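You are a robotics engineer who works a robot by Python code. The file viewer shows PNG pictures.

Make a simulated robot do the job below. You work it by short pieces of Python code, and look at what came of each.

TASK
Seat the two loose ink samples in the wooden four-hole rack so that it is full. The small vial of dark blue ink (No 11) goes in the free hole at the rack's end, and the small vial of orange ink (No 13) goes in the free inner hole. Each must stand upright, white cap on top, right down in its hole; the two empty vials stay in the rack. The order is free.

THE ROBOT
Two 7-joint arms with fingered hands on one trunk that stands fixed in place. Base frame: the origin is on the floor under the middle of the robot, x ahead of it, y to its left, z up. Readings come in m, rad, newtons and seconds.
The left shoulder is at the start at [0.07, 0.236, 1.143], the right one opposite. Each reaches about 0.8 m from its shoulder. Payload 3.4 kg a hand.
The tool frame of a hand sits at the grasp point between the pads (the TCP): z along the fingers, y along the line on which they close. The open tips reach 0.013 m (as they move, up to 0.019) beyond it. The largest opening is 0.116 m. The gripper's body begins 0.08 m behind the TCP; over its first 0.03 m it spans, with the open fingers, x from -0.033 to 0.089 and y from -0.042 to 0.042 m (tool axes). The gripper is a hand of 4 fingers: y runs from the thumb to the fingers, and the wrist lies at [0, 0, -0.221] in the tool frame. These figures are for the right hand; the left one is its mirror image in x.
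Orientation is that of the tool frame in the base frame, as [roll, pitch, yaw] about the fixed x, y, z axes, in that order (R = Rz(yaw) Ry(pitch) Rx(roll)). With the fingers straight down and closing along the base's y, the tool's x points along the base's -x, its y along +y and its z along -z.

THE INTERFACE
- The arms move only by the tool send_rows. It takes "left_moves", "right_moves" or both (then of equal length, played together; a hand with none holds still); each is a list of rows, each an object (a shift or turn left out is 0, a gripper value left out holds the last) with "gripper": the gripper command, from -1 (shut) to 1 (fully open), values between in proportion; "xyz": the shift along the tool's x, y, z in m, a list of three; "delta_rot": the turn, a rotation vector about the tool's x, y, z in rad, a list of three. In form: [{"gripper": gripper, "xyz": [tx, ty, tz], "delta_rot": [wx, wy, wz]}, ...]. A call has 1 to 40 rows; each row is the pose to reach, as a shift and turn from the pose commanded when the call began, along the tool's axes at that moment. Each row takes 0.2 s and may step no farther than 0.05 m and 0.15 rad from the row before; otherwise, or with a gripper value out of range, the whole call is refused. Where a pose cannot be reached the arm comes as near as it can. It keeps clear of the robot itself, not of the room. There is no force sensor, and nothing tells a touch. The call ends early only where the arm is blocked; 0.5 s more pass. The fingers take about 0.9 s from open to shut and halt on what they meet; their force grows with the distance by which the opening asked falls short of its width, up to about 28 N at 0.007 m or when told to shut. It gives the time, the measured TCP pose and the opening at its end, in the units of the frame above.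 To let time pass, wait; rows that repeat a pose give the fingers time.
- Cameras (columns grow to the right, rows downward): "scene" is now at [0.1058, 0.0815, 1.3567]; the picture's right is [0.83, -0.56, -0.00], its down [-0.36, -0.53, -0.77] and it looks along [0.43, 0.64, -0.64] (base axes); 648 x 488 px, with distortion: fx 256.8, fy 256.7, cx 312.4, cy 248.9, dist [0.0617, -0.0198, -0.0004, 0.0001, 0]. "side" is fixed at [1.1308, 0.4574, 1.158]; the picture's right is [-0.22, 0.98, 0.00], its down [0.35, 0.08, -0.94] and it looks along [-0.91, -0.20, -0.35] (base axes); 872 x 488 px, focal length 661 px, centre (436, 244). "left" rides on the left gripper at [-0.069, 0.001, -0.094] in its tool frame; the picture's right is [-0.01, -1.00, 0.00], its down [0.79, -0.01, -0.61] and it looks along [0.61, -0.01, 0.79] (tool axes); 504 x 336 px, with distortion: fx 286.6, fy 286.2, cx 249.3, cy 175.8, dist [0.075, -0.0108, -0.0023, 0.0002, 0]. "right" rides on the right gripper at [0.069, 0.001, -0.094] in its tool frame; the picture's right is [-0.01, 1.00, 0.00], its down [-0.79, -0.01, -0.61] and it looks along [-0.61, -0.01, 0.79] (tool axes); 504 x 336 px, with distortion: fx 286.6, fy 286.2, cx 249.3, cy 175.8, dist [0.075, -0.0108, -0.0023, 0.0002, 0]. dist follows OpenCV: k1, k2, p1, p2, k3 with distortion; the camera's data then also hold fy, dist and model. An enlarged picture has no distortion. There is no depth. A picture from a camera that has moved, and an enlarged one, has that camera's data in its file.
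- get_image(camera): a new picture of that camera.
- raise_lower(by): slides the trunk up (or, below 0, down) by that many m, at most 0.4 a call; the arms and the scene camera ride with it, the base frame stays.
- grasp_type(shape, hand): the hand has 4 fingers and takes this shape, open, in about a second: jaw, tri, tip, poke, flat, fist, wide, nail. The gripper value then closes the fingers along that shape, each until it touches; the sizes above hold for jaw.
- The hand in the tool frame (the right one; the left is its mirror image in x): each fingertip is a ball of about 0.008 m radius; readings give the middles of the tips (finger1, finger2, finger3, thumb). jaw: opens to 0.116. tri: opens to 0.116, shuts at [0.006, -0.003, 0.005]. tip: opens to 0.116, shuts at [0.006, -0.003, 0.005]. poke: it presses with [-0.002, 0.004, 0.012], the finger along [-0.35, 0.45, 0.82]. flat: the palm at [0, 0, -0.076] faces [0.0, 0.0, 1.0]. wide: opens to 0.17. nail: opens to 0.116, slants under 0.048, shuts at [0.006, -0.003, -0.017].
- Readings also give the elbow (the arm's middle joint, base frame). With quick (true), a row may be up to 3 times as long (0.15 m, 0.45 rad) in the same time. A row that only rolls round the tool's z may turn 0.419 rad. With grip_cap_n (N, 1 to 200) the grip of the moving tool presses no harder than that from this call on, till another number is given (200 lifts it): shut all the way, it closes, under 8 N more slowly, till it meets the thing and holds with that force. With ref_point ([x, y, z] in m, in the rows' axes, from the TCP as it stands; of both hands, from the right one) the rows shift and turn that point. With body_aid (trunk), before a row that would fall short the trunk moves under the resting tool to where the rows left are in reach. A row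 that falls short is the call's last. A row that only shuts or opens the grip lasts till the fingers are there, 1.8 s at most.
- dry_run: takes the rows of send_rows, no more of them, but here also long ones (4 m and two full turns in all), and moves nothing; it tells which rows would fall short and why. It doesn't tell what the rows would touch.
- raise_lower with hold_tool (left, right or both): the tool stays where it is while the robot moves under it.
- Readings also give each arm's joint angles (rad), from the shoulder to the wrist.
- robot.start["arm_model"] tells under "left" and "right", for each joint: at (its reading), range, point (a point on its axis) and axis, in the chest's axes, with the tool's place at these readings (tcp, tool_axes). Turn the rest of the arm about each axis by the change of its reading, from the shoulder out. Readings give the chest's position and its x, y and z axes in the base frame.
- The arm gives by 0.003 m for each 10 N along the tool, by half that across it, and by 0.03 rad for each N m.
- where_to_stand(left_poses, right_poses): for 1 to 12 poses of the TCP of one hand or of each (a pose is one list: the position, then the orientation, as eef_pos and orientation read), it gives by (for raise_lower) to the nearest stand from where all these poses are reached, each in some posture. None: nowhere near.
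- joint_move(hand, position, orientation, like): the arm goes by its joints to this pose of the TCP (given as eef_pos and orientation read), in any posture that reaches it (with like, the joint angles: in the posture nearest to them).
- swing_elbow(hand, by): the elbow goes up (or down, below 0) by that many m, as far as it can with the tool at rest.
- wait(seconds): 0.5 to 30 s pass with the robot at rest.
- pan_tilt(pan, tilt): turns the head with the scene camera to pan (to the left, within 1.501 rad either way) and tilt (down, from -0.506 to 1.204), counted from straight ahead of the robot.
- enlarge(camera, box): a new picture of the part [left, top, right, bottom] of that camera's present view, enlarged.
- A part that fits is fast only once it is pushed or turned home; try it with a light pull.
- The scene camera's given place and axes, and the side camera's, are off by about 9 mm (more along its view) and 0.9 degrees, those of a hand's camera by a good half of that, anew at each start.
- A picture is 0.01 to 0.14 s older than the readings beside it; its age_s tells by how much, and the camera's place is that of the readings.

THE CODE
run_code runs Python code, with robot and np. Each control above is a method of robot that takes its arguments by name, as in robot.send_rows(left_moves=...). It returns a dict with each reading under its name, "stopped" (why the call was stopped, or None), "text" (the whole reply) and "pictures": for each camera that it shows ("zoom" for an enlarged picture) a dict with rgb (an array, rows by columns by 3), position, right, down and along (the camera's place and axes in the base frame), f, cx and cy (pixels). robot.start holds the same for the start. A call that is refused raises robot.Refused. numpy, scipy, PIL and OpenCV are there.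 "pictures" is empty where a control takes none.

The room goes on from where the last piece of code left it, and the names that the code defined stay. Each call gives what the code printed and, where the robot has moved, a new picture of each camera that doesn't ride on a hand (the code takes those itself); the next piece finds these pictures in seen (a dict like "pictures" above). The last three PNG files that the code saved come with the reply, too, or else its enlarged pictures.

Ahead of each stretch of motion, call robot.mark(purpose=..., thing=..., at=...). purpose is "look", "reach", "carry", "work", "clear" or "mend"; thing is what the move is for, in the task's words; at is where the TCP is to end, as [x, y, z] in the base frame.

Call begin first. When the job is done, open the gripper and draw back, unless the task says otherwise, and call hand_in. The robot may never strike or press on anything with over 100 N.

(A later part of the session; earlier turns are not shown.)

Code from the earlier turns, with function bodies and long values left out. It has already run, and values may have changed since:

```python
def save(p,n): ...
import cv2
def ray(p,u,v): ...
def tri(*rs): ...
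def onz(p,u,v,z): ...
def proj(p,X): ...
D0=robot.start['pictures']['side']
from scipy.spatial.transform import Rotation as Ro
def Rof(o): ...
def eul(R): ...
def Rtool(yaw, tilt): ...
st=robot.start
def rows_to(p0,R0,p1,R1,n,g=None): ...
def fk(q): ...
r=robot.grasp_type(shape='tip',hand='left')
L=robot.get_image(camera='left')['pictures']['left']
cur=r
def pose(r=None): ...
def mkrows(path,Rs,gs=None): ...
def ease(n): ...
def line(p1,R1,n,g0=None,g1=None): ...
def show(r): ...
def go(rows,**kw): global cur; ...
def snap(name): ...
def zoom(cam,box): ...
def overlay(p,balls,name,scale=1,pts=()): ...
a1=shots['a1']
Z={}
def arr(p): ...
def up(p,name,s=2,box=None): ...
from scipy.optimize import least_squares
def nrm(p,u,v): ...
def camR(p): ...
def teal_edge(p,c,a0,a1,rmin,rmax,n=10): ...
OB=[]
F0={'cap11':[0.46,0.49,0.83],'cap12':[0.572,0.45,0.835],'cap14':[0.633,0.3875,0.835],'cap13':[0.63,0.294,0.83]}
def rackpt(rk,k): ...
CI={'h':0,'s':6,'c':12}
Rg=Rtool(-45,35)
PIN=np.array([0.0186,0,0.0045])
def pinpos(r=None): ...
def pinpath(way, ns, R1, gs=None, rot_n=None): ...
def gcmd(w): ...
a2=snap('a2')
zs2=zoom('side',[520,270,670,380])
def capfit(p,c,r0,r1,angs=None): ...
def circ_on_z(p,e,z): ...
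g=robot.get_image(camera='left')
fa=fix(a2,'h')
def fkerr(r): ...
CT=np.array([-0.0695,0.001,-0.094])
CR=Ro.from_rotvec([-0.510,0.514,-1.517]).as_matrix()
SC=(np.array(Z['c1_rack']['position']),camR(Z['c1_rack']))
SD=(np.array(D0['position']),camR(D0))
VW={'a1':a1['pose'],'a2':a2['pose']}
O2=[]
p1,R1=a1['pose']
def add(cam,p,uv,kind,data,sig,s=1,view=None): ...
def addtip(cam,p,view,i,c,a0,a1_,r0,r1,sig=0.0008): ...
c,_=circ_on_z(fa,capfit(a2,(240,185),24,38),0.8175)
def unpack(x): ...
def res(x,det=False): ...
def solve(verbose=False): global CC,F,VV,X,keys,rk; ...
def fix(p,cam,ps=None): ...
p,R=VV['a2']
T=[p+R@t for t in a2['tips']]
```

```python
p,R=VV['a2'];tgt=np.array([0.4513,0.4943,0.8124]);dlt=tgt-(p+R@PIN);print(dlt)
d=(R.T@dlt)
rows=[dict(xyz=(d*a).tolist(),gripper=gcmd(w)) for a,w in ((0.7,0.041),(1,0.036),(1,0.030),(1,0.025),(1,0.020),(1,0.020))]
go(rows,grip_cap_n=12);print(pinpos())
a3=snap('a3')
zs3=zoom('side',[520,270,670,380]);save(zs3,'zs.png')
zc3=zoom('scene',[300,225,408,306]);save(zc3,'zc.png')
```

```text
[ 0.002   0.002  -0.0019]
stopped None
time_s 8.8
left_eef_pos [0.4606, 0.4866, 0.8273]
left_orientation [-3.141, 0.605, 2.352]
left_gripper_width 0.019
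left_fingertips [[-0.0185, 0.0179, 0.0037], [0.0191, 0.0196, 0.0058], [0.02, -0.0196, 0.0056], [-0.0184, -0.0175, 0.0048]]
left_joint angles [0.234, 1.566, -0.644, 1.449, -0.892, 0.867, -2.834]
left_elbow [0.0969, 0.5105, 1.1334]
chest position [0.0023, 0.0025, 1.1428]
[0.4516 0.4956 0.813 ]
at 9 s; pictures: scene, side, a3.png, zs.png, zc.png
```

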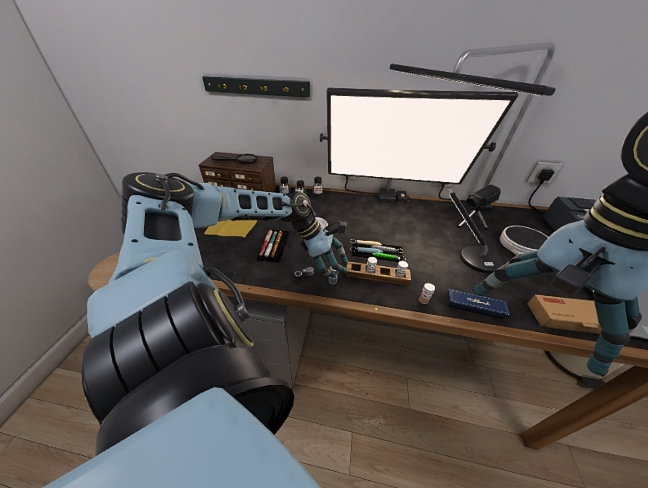

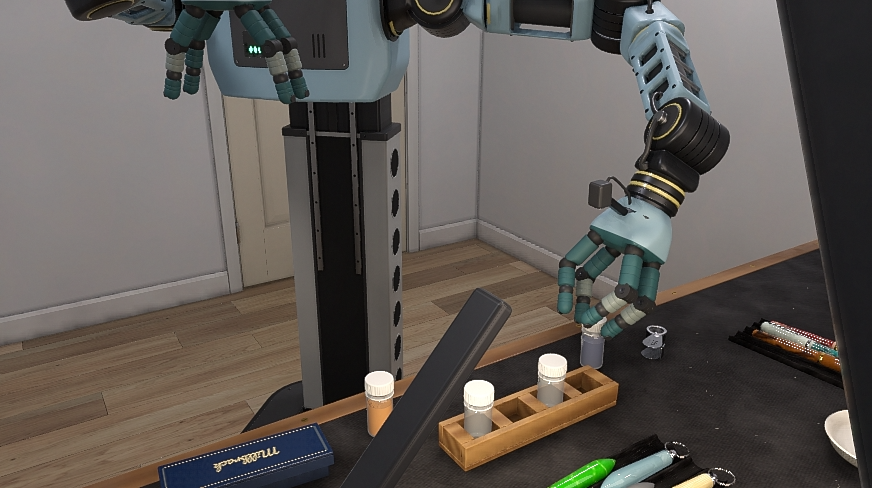

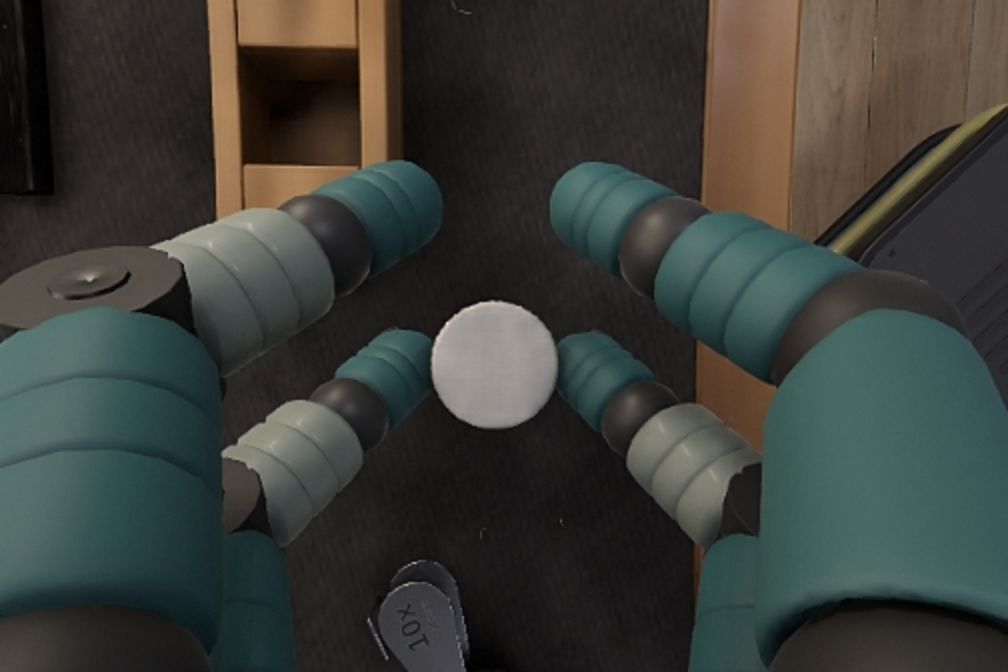

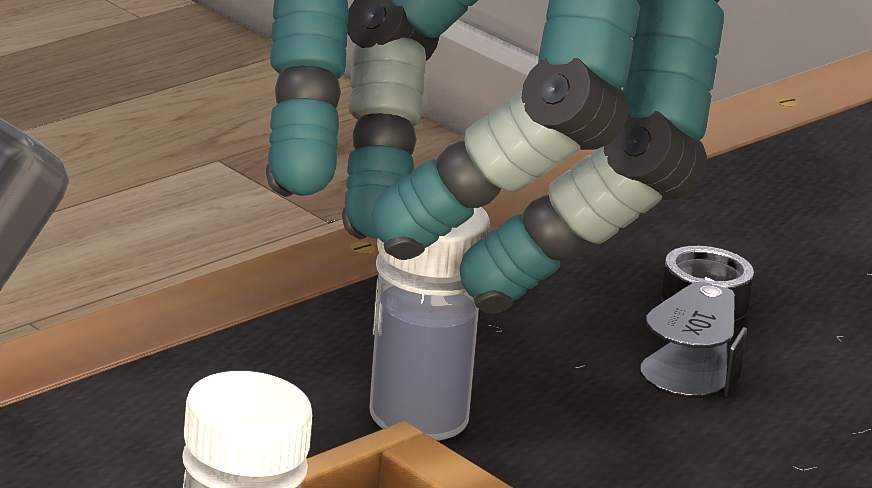

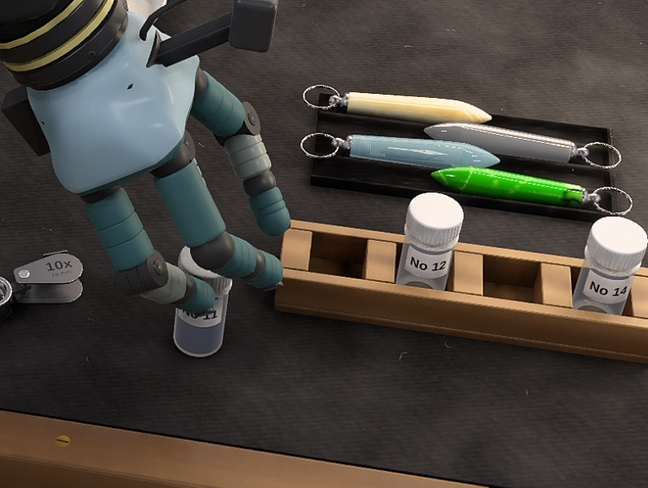

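```python
h0=rackpt(rk,('h',0,0,0));h2=rackpt(rk,('h',2,0,0))
robot.mark(purpose='carry',thing='small vial of dark blue ink (No 11)',at=(np.r_[h0[:2],0.818]-Rg@PIN).tolist())
q=pinpos()
rows=pinpath([[q[0],q[1],0.835],[0.478,0.492,0.858],[h0[0],h0[1],0.853],[h0[0],h0[1],0.844]],[3,2,3,2],Rg)
go(rows);print(pinpos())
a4=snap('a4')
zs4=zoom('side',[510,300,660,410]);save(zs4,'zs.png')
zc4=zoom('scene',[310,215,418,296]);up(zc4,'zc.png')
```

```text
stopped None
time_s 11.3
left_eef_pos [0.5415, 0.4754, 0.8586]
left_orientation [-3.139, 0.612, 2.359]
left_gripper_width 0.0199
left_fingertips [[-0.0185, 0.0179, 0.0037], [0.0188, 0.0193, 0.0048], [0.0187, -0.0187, 0.0049], [-0.0184, -0.0175, 0.0048]]
left_joint angles [0.602, 1.194, -0.552, 1.182, -1.358, 1.199, -2.644]
left_elbow [0.1549, 0.4822, 1.0612]
chest position [0.0029, 0.0035, 1.1429]
[0.5325 0.4843 0.8442]
at 11 s; pictures: scene, side, a4.png, zs.png, zc.png
```

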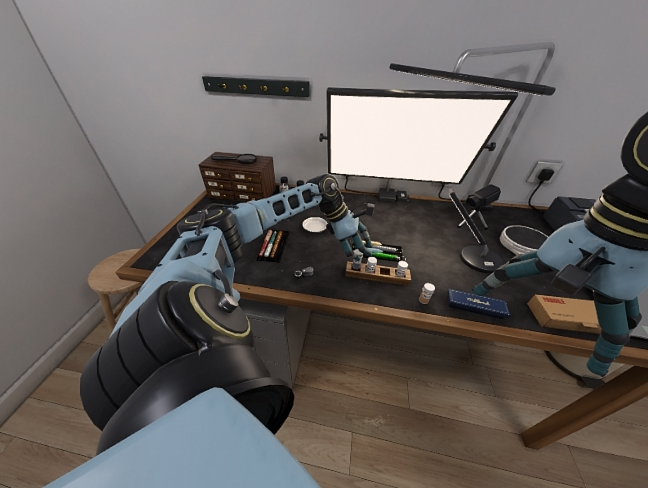

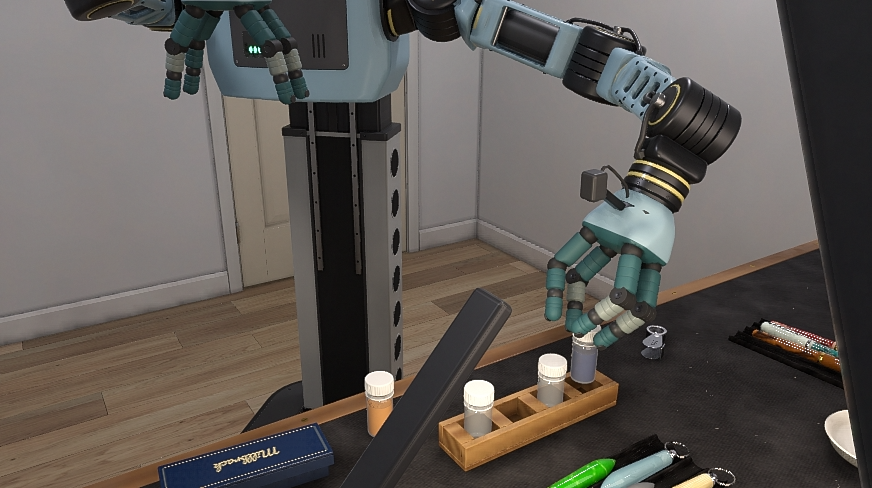

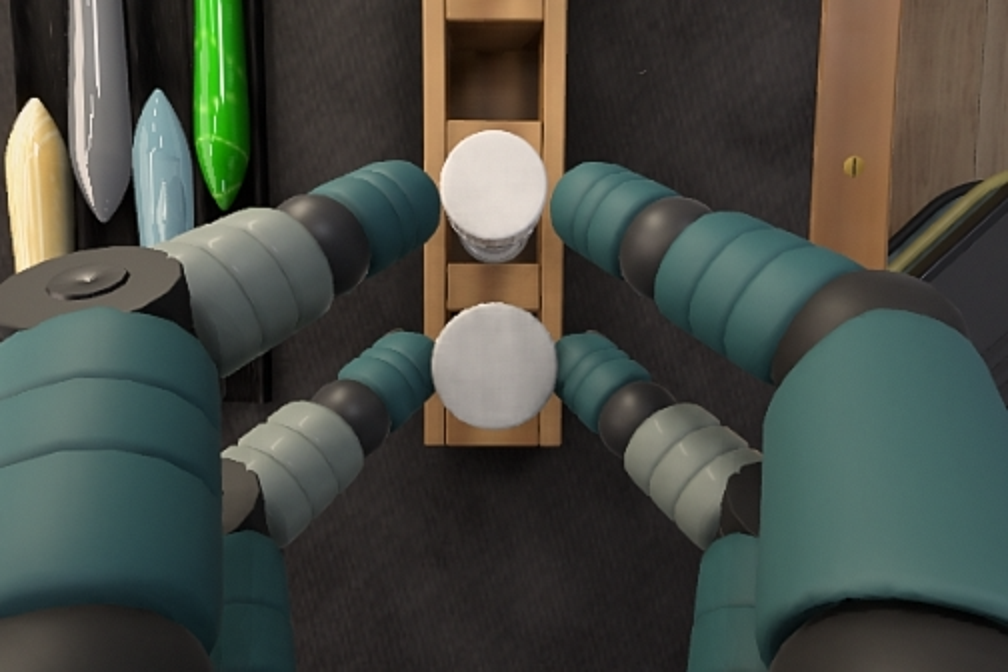

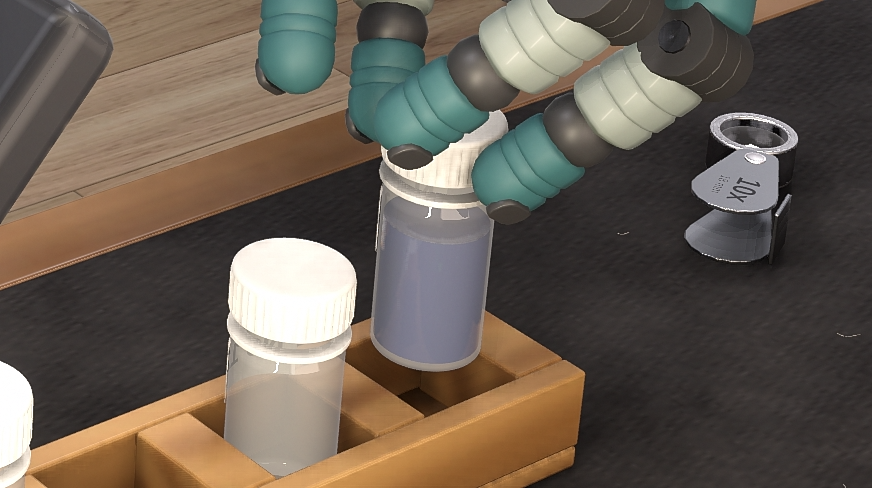

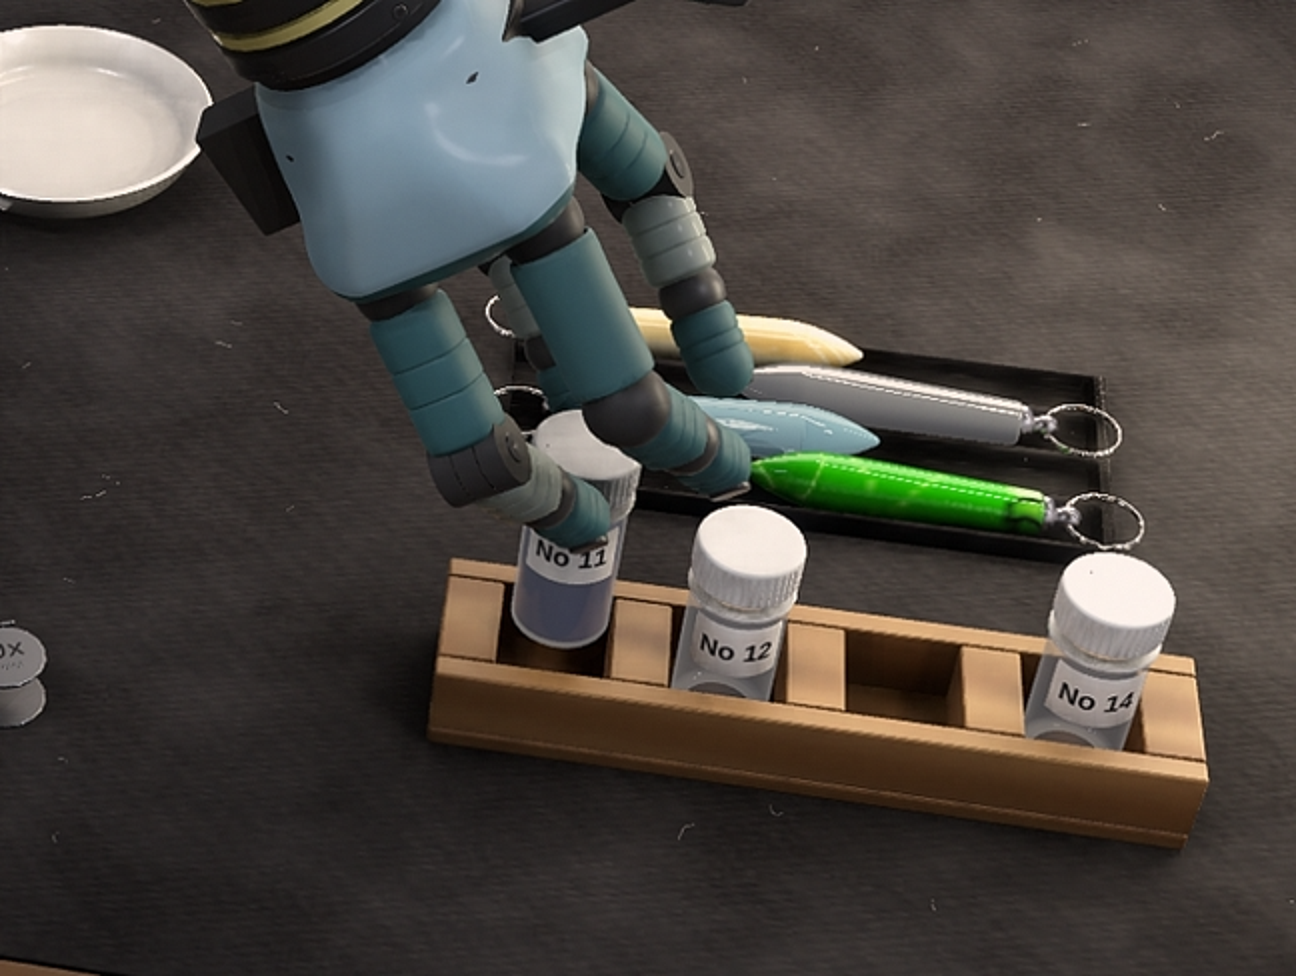

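```python
def circle(c,r,n=36): return [np.array(c)+r*np.array([np.cos(t),np.sin(t),0]) for t in np.linspace(0,2*np.pi,n,endpoint=False)]
def holepts(i): return [rackpt(rk,('h',i,a,b)) for a in(-1,1) for b in(-1,1)]
def vialfit(edges,rim,x0):
    def f(x):
        b=x[:3];ax=np.array([x[3],x[4],1]);ax/=np.linalg.norm(ax);o_=[]
        for p,(u,v) in edges:
            o,d=ray(p,u,v);n=np.cross(d,ax);n/=np.linalg.norm(n);o_.append(abs((b-o)@n)-x[5])
        for p,(u,v) in rim:
            o,d=ray(p,u,v);Q=o+d*((b-o)@ax)/(d@ax);o_.append(np.linalg.norm(Q-b)-x[5]+0.0005)
        return np.array(o_)*1000
    s=least_squares(f,np.r_[x0,0,0,0.0125],x_scale=[.001]*3+[.02]*2+[.001]);return s.x,s.fun
fs,fc=fix(zs4,'s'),fix(zc4,'c');h=lambda u,v:((u+.5)/2-.5,(v+.5)/2-.5)
x,e=vialfit([(fs,(372,320)),(fs,(379,230)),(fs,(483,335)),(fs,(492,230)),(fc,h(512,605)),(fc,h(519,552)),(fc,h(608,614)),(fc,h(621,545))],[(fs,(428,372)),(fc,h(560,649))],[0.532,0.4845,0.792])
print(x,e,h0)
overlay(fs,[],'o1.png',2,pts=holepts(0)+holepts(1)+circle(x[:3],x[5]))
overlay(fc,[],'o2.png',2,pts=holepts(0)+holepts(1)+circle(x[:3],x[5]))
fa=fix(a4,'h');print('held cap',circ_on_z(fa,capfit(a4,(247,182),26,38,angs=list(range(40,140,10))+list(range(220,330,10))),0.8495))
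print('cap12',circ_on_z(fa,capfit(a4,(246,91),22,32,angs=range(-10,200,10)),0.823),F['cap12'])
overlay(fa,[],'o3.png',3,pts=holepts(0)+holepts(1)+holepts(2)+[rackpt(rk,('o',-1,s,0)) for s in (-1,1)])
```

```text
[ 0.5316  0.4842  0.7908 -0.0088 -0.0138  0.0123] [ 0.0851  0.0159  0.1473  0.0588 -0.189  -0.0187 -0.1754  0.0529 -0.0355
  0.0585] [0.532  0.4845 0.7854]
held cap (array([0.5334, 0.4837, 0.0133]), np.float64(0.00014730532354505034))
cap12 (array([0.5649, 0.453 , 0.0134]), np.float64(0.000120807876082125)) [0.5629 0.4537 0.8243]
at 11 s; pictures: o1.png, o2.png, o3.png
```

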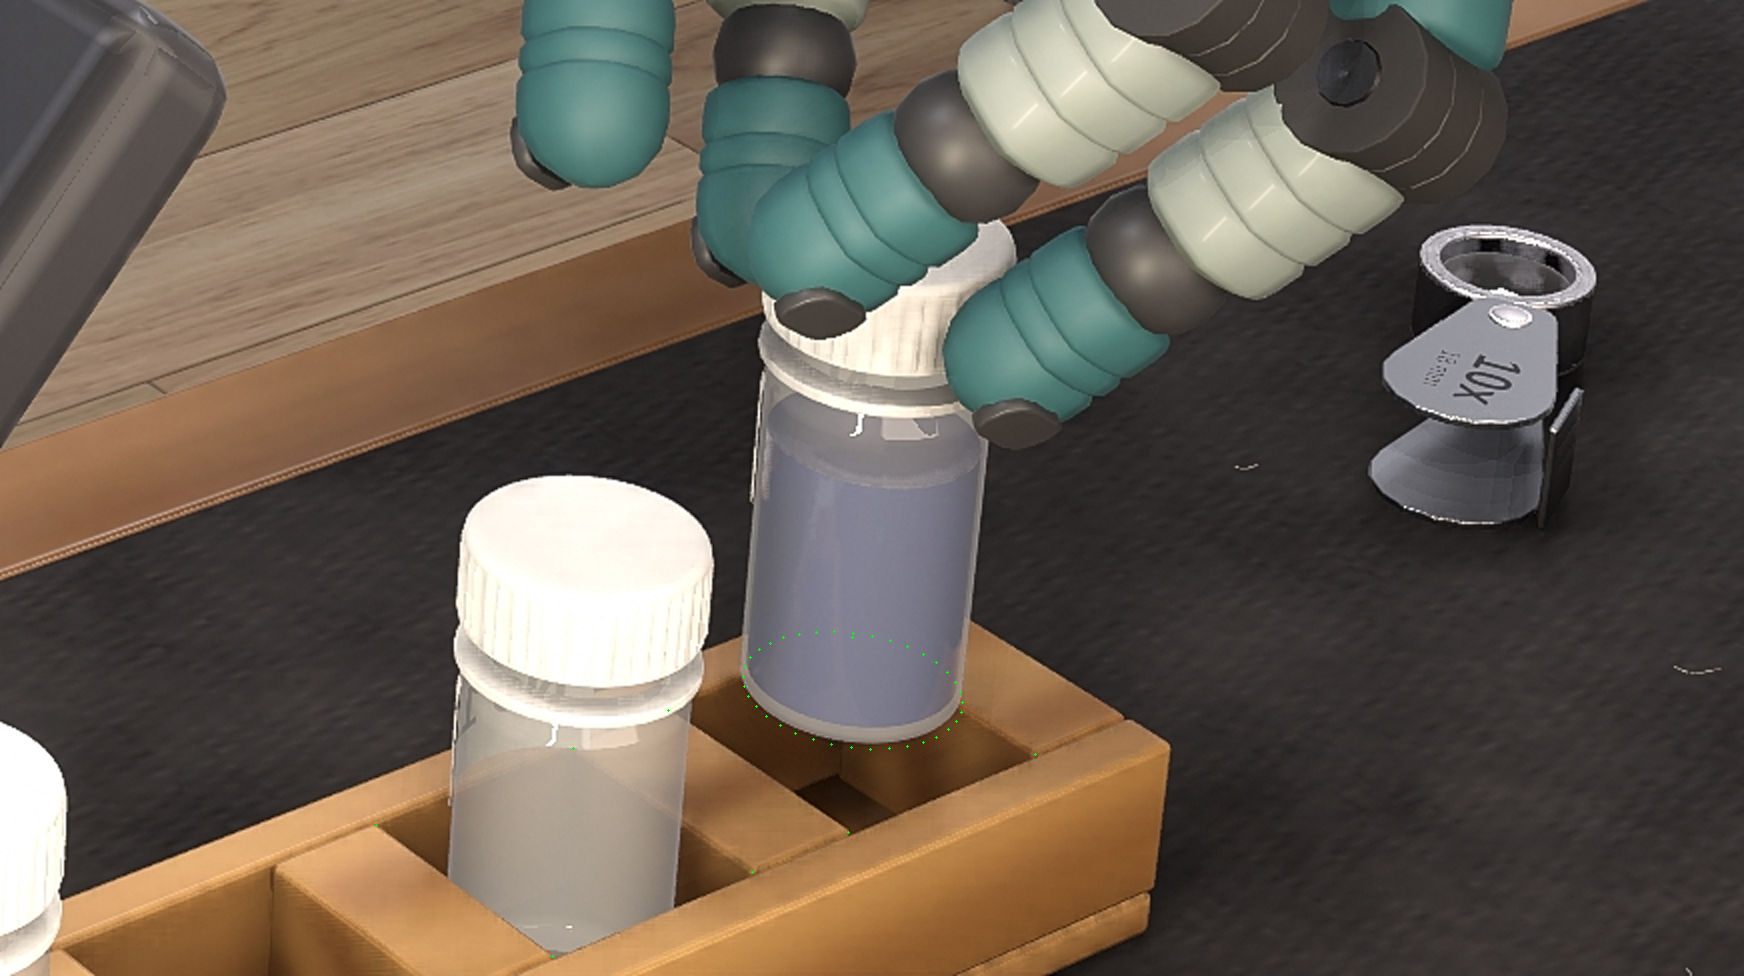

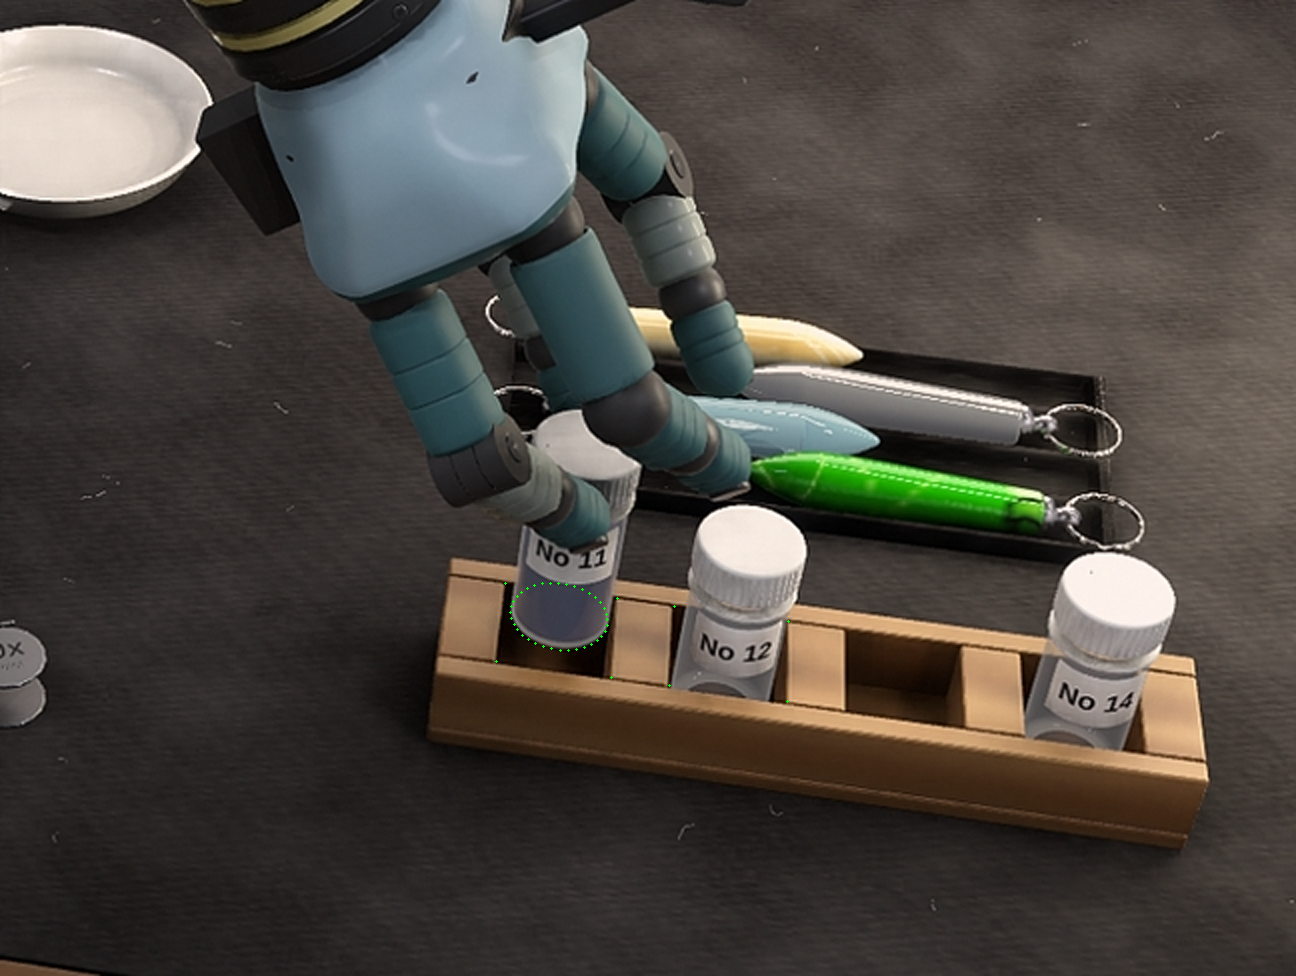

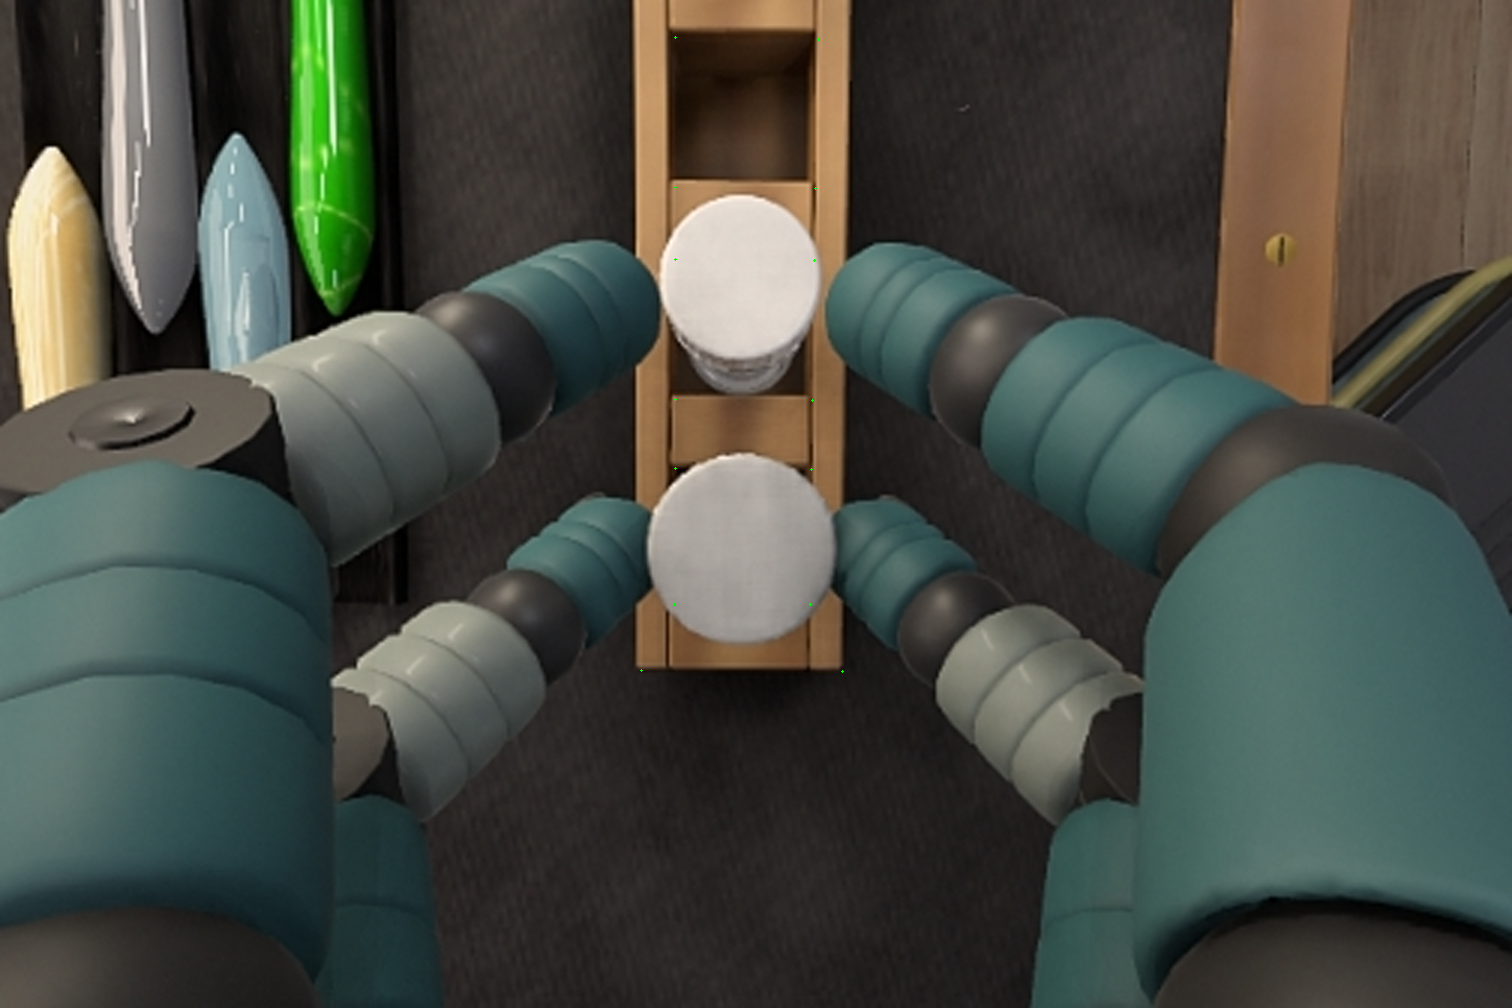

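```python
p,R=pose()
rows=[dict(xyz=(R.T@np.array([0.0005*min(1,2*a),0.0005*min(1,2*a),-0.025*a])).tolist()) for a in ease(5)]
go(rows);print(pinpos())
a5=snap('a5')
zs5=zoom('side',[510,300,660,410]);save(zs5,'zs.png')
zc5=zoom('scene',[310,215,418,296]);up(zc5,'zc.png')
```

```text
stopped None
time_s 12.7
left_eef_pos [0.5414, 0.4762, 0.833]
left_orientation [-3.141, 0.613, 2.358]
left_gripper_width 0.0194
left_fingertips [[-0.0185, 0.0179, 0.0037], [0.0188, 0.0193, 0.0048], [0.0187, -0.0187, 0.0049], [-0.0184, -0.0175, 0.0048]]
left_joint angles [0.579, 1.157, -0.562, 1.134, -1.36, 1.164, -2.691]
left_elbow [0.1556, 0.4831, 1.0514]
chest position [0.0024, 0.0031, 1.143]
[0.5325 0.4851 0.8186]
at 13 s; pictures: scene, side, a5.png, zs.png, zc.png
```

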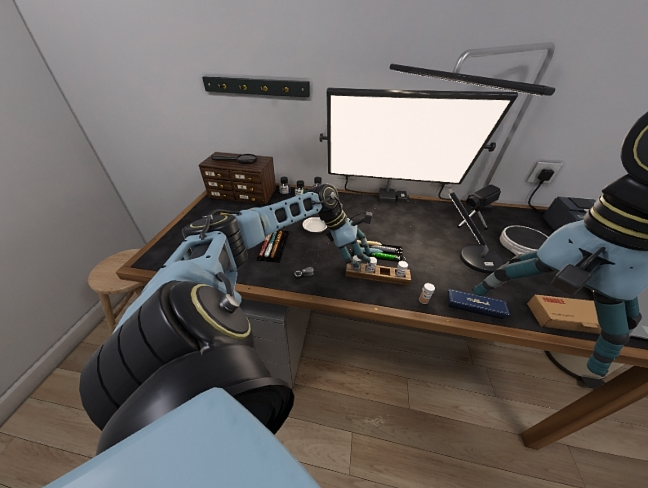

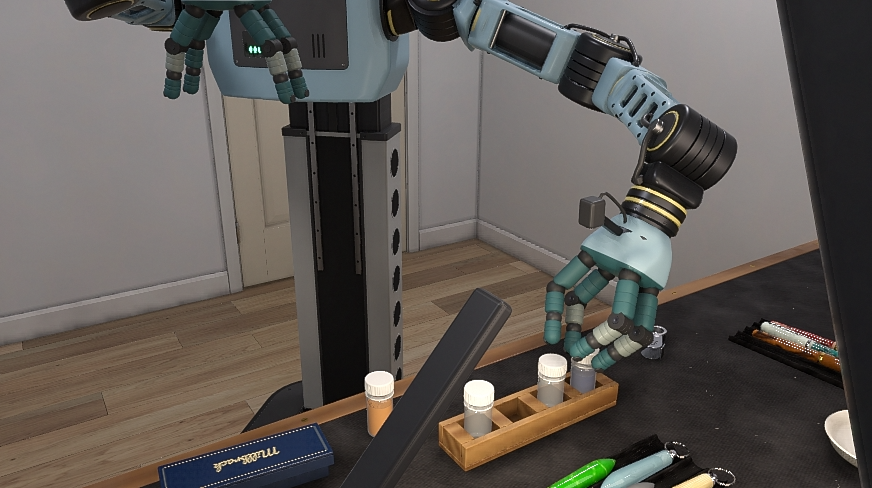

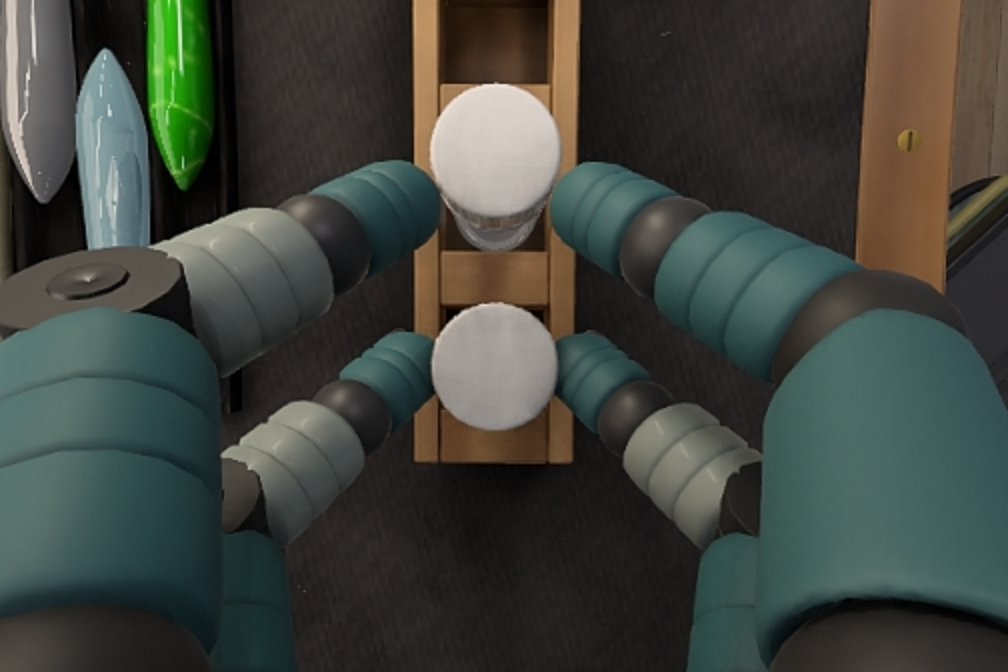

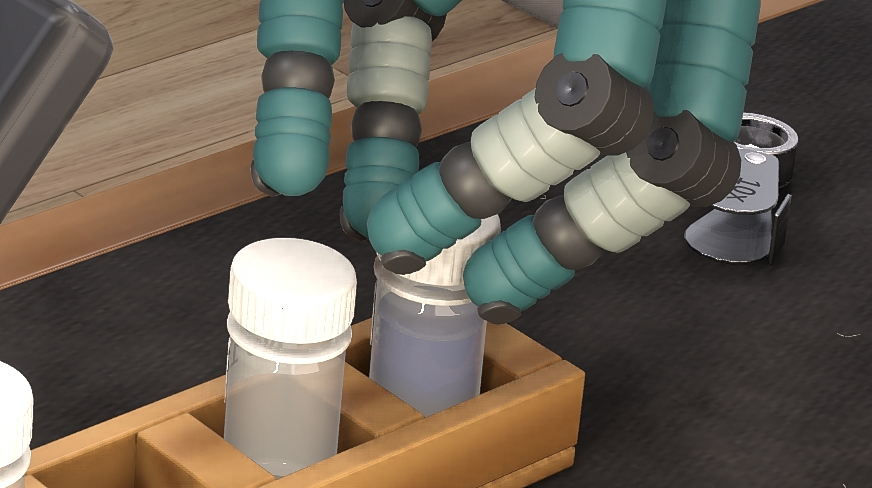

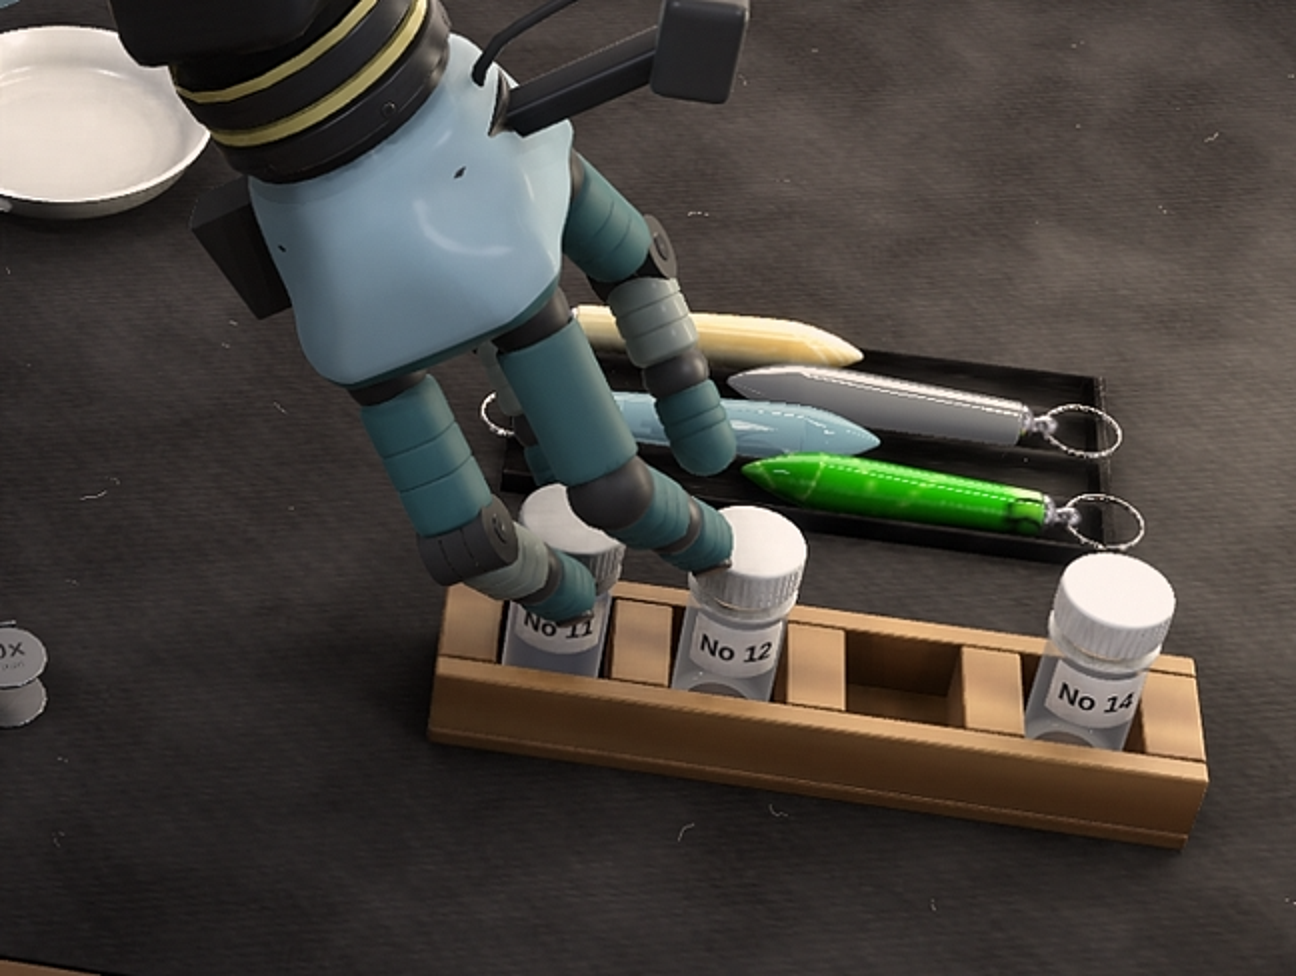

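```python
p,R=pose()
robot.mark(purpose='clear',thing='small vial of dark blue ink (No 11)',at=(p+[0,0,0.035]).tolist())
rows=[dict(xyz=(R.T@np.array([0,0,dz])).tolist(),gripper=gcmd(w)) for dz,w in ((0,0.030),(0,0.040),(0.003,0.044),(0.017,0.044),(0.035,0.044))]
go(rows);print(pinpos())
a6=snap('a6')
g13=F['cap13']-[0,0,0.0065]
robot.mark(purpose='reach',thing='small vial of orange ink (No 13)',at=(g13-Rg@PIN).tolist())
rows=pinpath([[0.572,0.395,0.868],[g13[0]-0.002,g13[1]+0.004,0.85],g13],[4,4,3],Rg)
print(robot.dry_run(left_moves=rows)['text'])
go(rows);print(pinpos(),g13)
a7=snap('a7')
zs7=zoom('side',[320,320,470,440]);save(zs7,'zs.png')
zc7=zoom('scene',[335,230,455,320]);up(zc7,'zc.png')
```

```text
stopped None
time_s 14.9
left_eef_pos [0.5426, 0.4752, 0.8672]
left_orientation [-3.14, 0.613, 2.358]
left_gripper_width 0.0435
left_fingertips [[-0.019, 0.0296, 0.0054], [0.0191, 0.0305, 0.0043], [0.0194, -0.0299, 0.005], [-0.0192, -0.0303, 0.005]]
left_joint angles [0.62, 1.201, -0.552, 1.19, -1.363, 1.215, -2.628]
left_elbow [0.154, 0.4861, 1.0687]
chest position [0.0027, 0.0034, 1.1429]
[0.5337 0.4841 0.8528]
every row is in reach
left fingertips at the last pose, as now bent (base frame): [[0.663, 0.297, 0.833], [0.641, 0.319, 0.812], [0.599, 0.277, 0.812], [0.621, 0.255, 0.833]]
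stopped None
time_s 17.5
left_eef_pos [0.6292, 0.2877, 0.8263]
left_orientation [-3.138, 0.613, 2.358]
left_gripper_width 0.0435
left_fingertips [[-0.019, 0.0296, 0.0054], [0.0184, 0.0299, 0.0043], [0.0194, -0.0299, 0.005], [-0.0192, -0.0303, 0.005]]
left_joint angles [0.827, 0.798, -0.771, 1.225, -1.747, 1.082, -2.227]
left_elbow [0.2345, 0.4171, 1.0178]
chest position [0.0041, 0.0028, 1.1432]
[0.6202 0.2966 0.8119] [0.6205 0.2967 0.8125]
at 17 s; pictures: scene, side, a7.png, zs.png, zc.png
```

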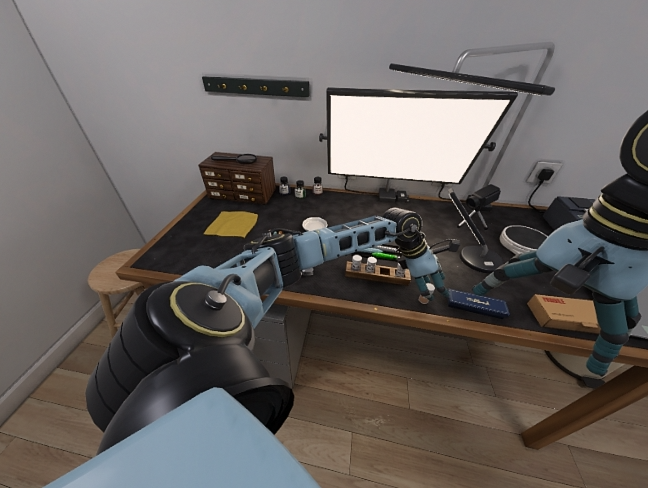

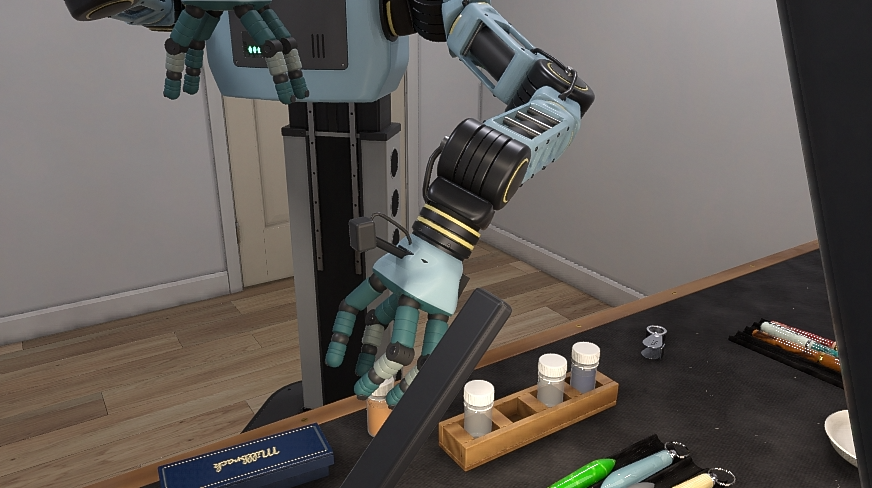

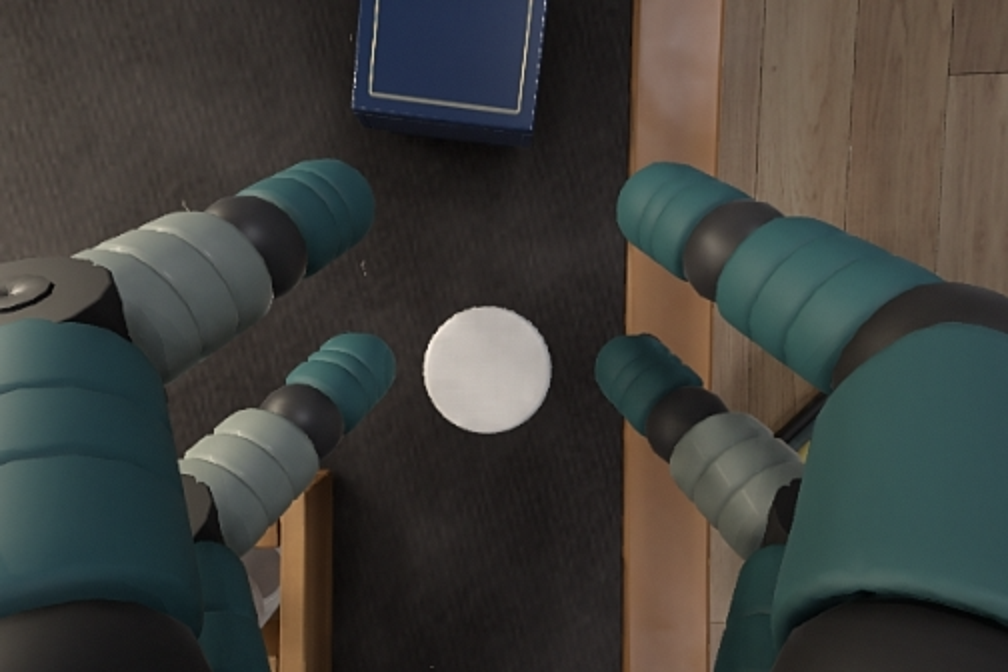

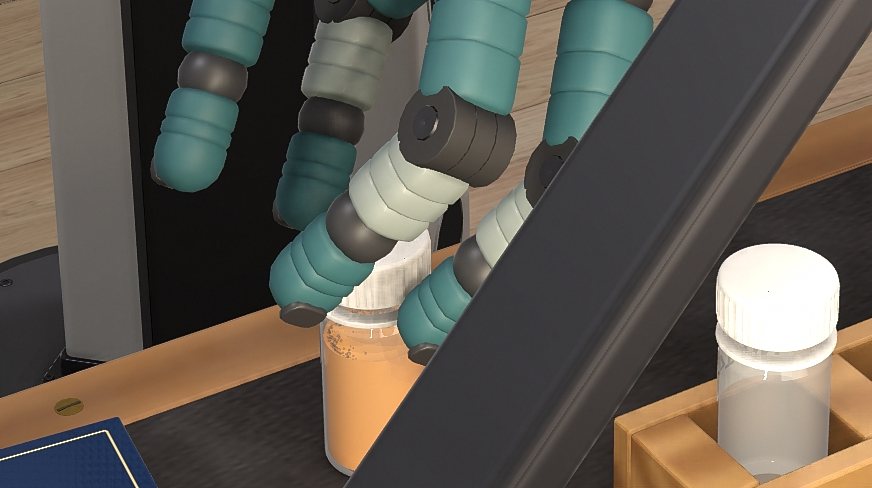

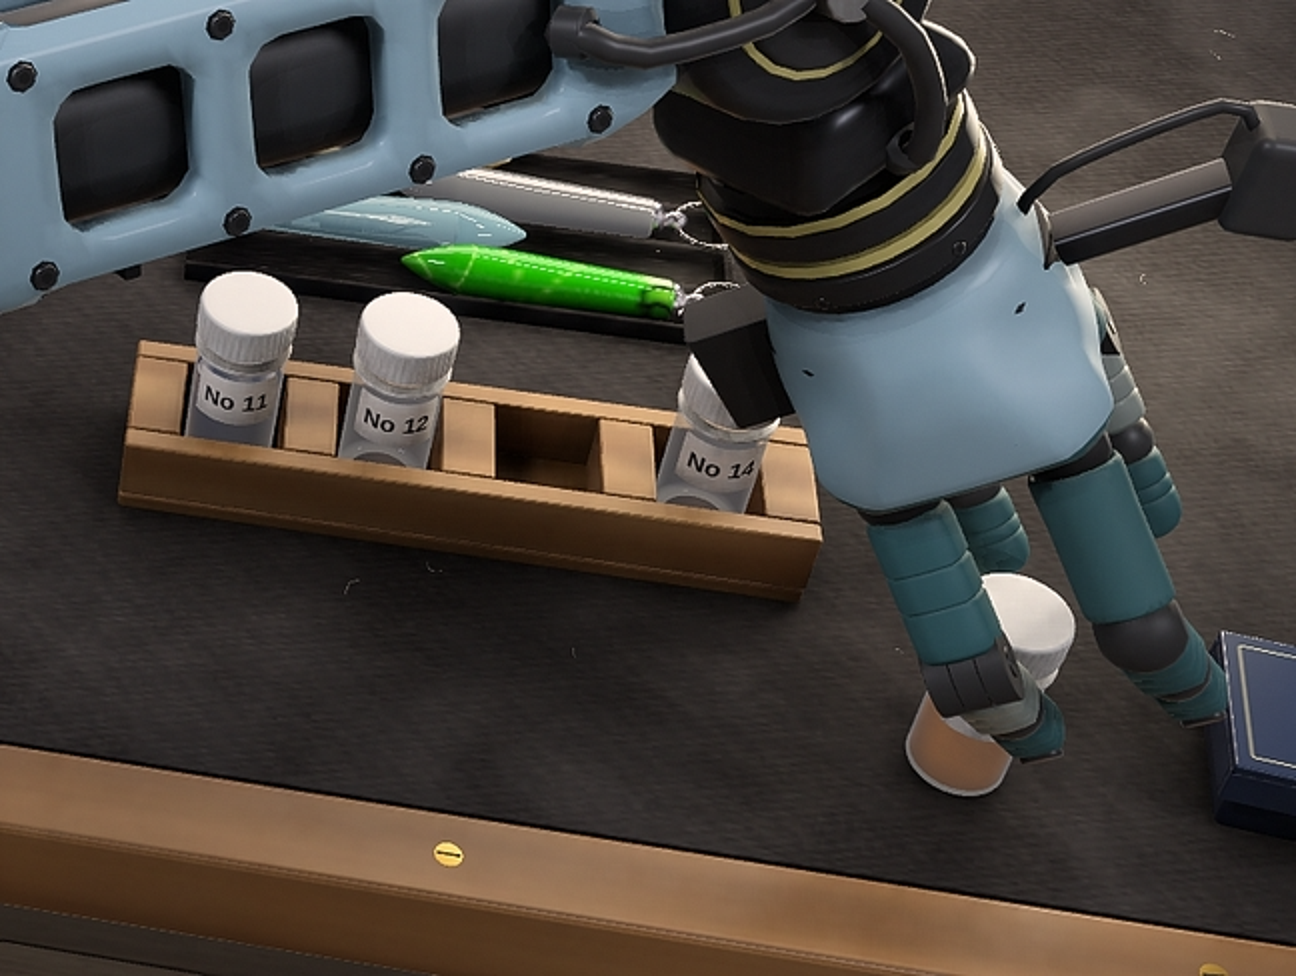

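```python
fa=fix(a7,'h');c,sd=circ_on_z(fa,capfit(a7,(243.5,185),24,38),0.8178);print(c,sd)
p,R=pose();dlt=np.r_[c[:2],0.8122]-pinpos();print(dlt)
d=R.T@dlt
assert np.linalg.norm(d)<0.004
rows=[dict(xyz=(d*a).tolist(),gripper=gcmd(w)) for a,w in ((0.8,0.041),(1,0.036),(1,0.030),(1,0.025),(1,0.020),(1,0.020))]
go(rows,grip_cap_n=12);print(pinpos())
a8=snap('a8')
zs8=zoom('side',[320,320,470,440]);save(zs8,'zs.png')
```

```text
[0.6216 0.2975 0.0134] 0.00011618300951070683
[0.0013 0.0009 0.0003]
stopped None
time_s 20.0
left_eef_pos [0.6297, 0.2876, 0.8272]
left_orientation [-3.14, 0.613, 2.358]
left_gripper_width 0.019
left_fingertips [[-0.0192, 0.0179, 0.0046], [0.0188, 0.0197, 0.0061], [0.0195, -0.0205, 0.0067], [-0.0191, -0.0183, 0.0051]]
left_joint angles [0.829, 0.798, -0.77, 1.222, -1.745, 1.082, -2.231]
left_elbow [0.2345, 0.4171, 1.0178]
chest position [0.0037, 0.0027, 1.1432]
[0.6208 0.2965 0.8128]
at 20 s; pictures: scene, side, a8.png, zs.png
```

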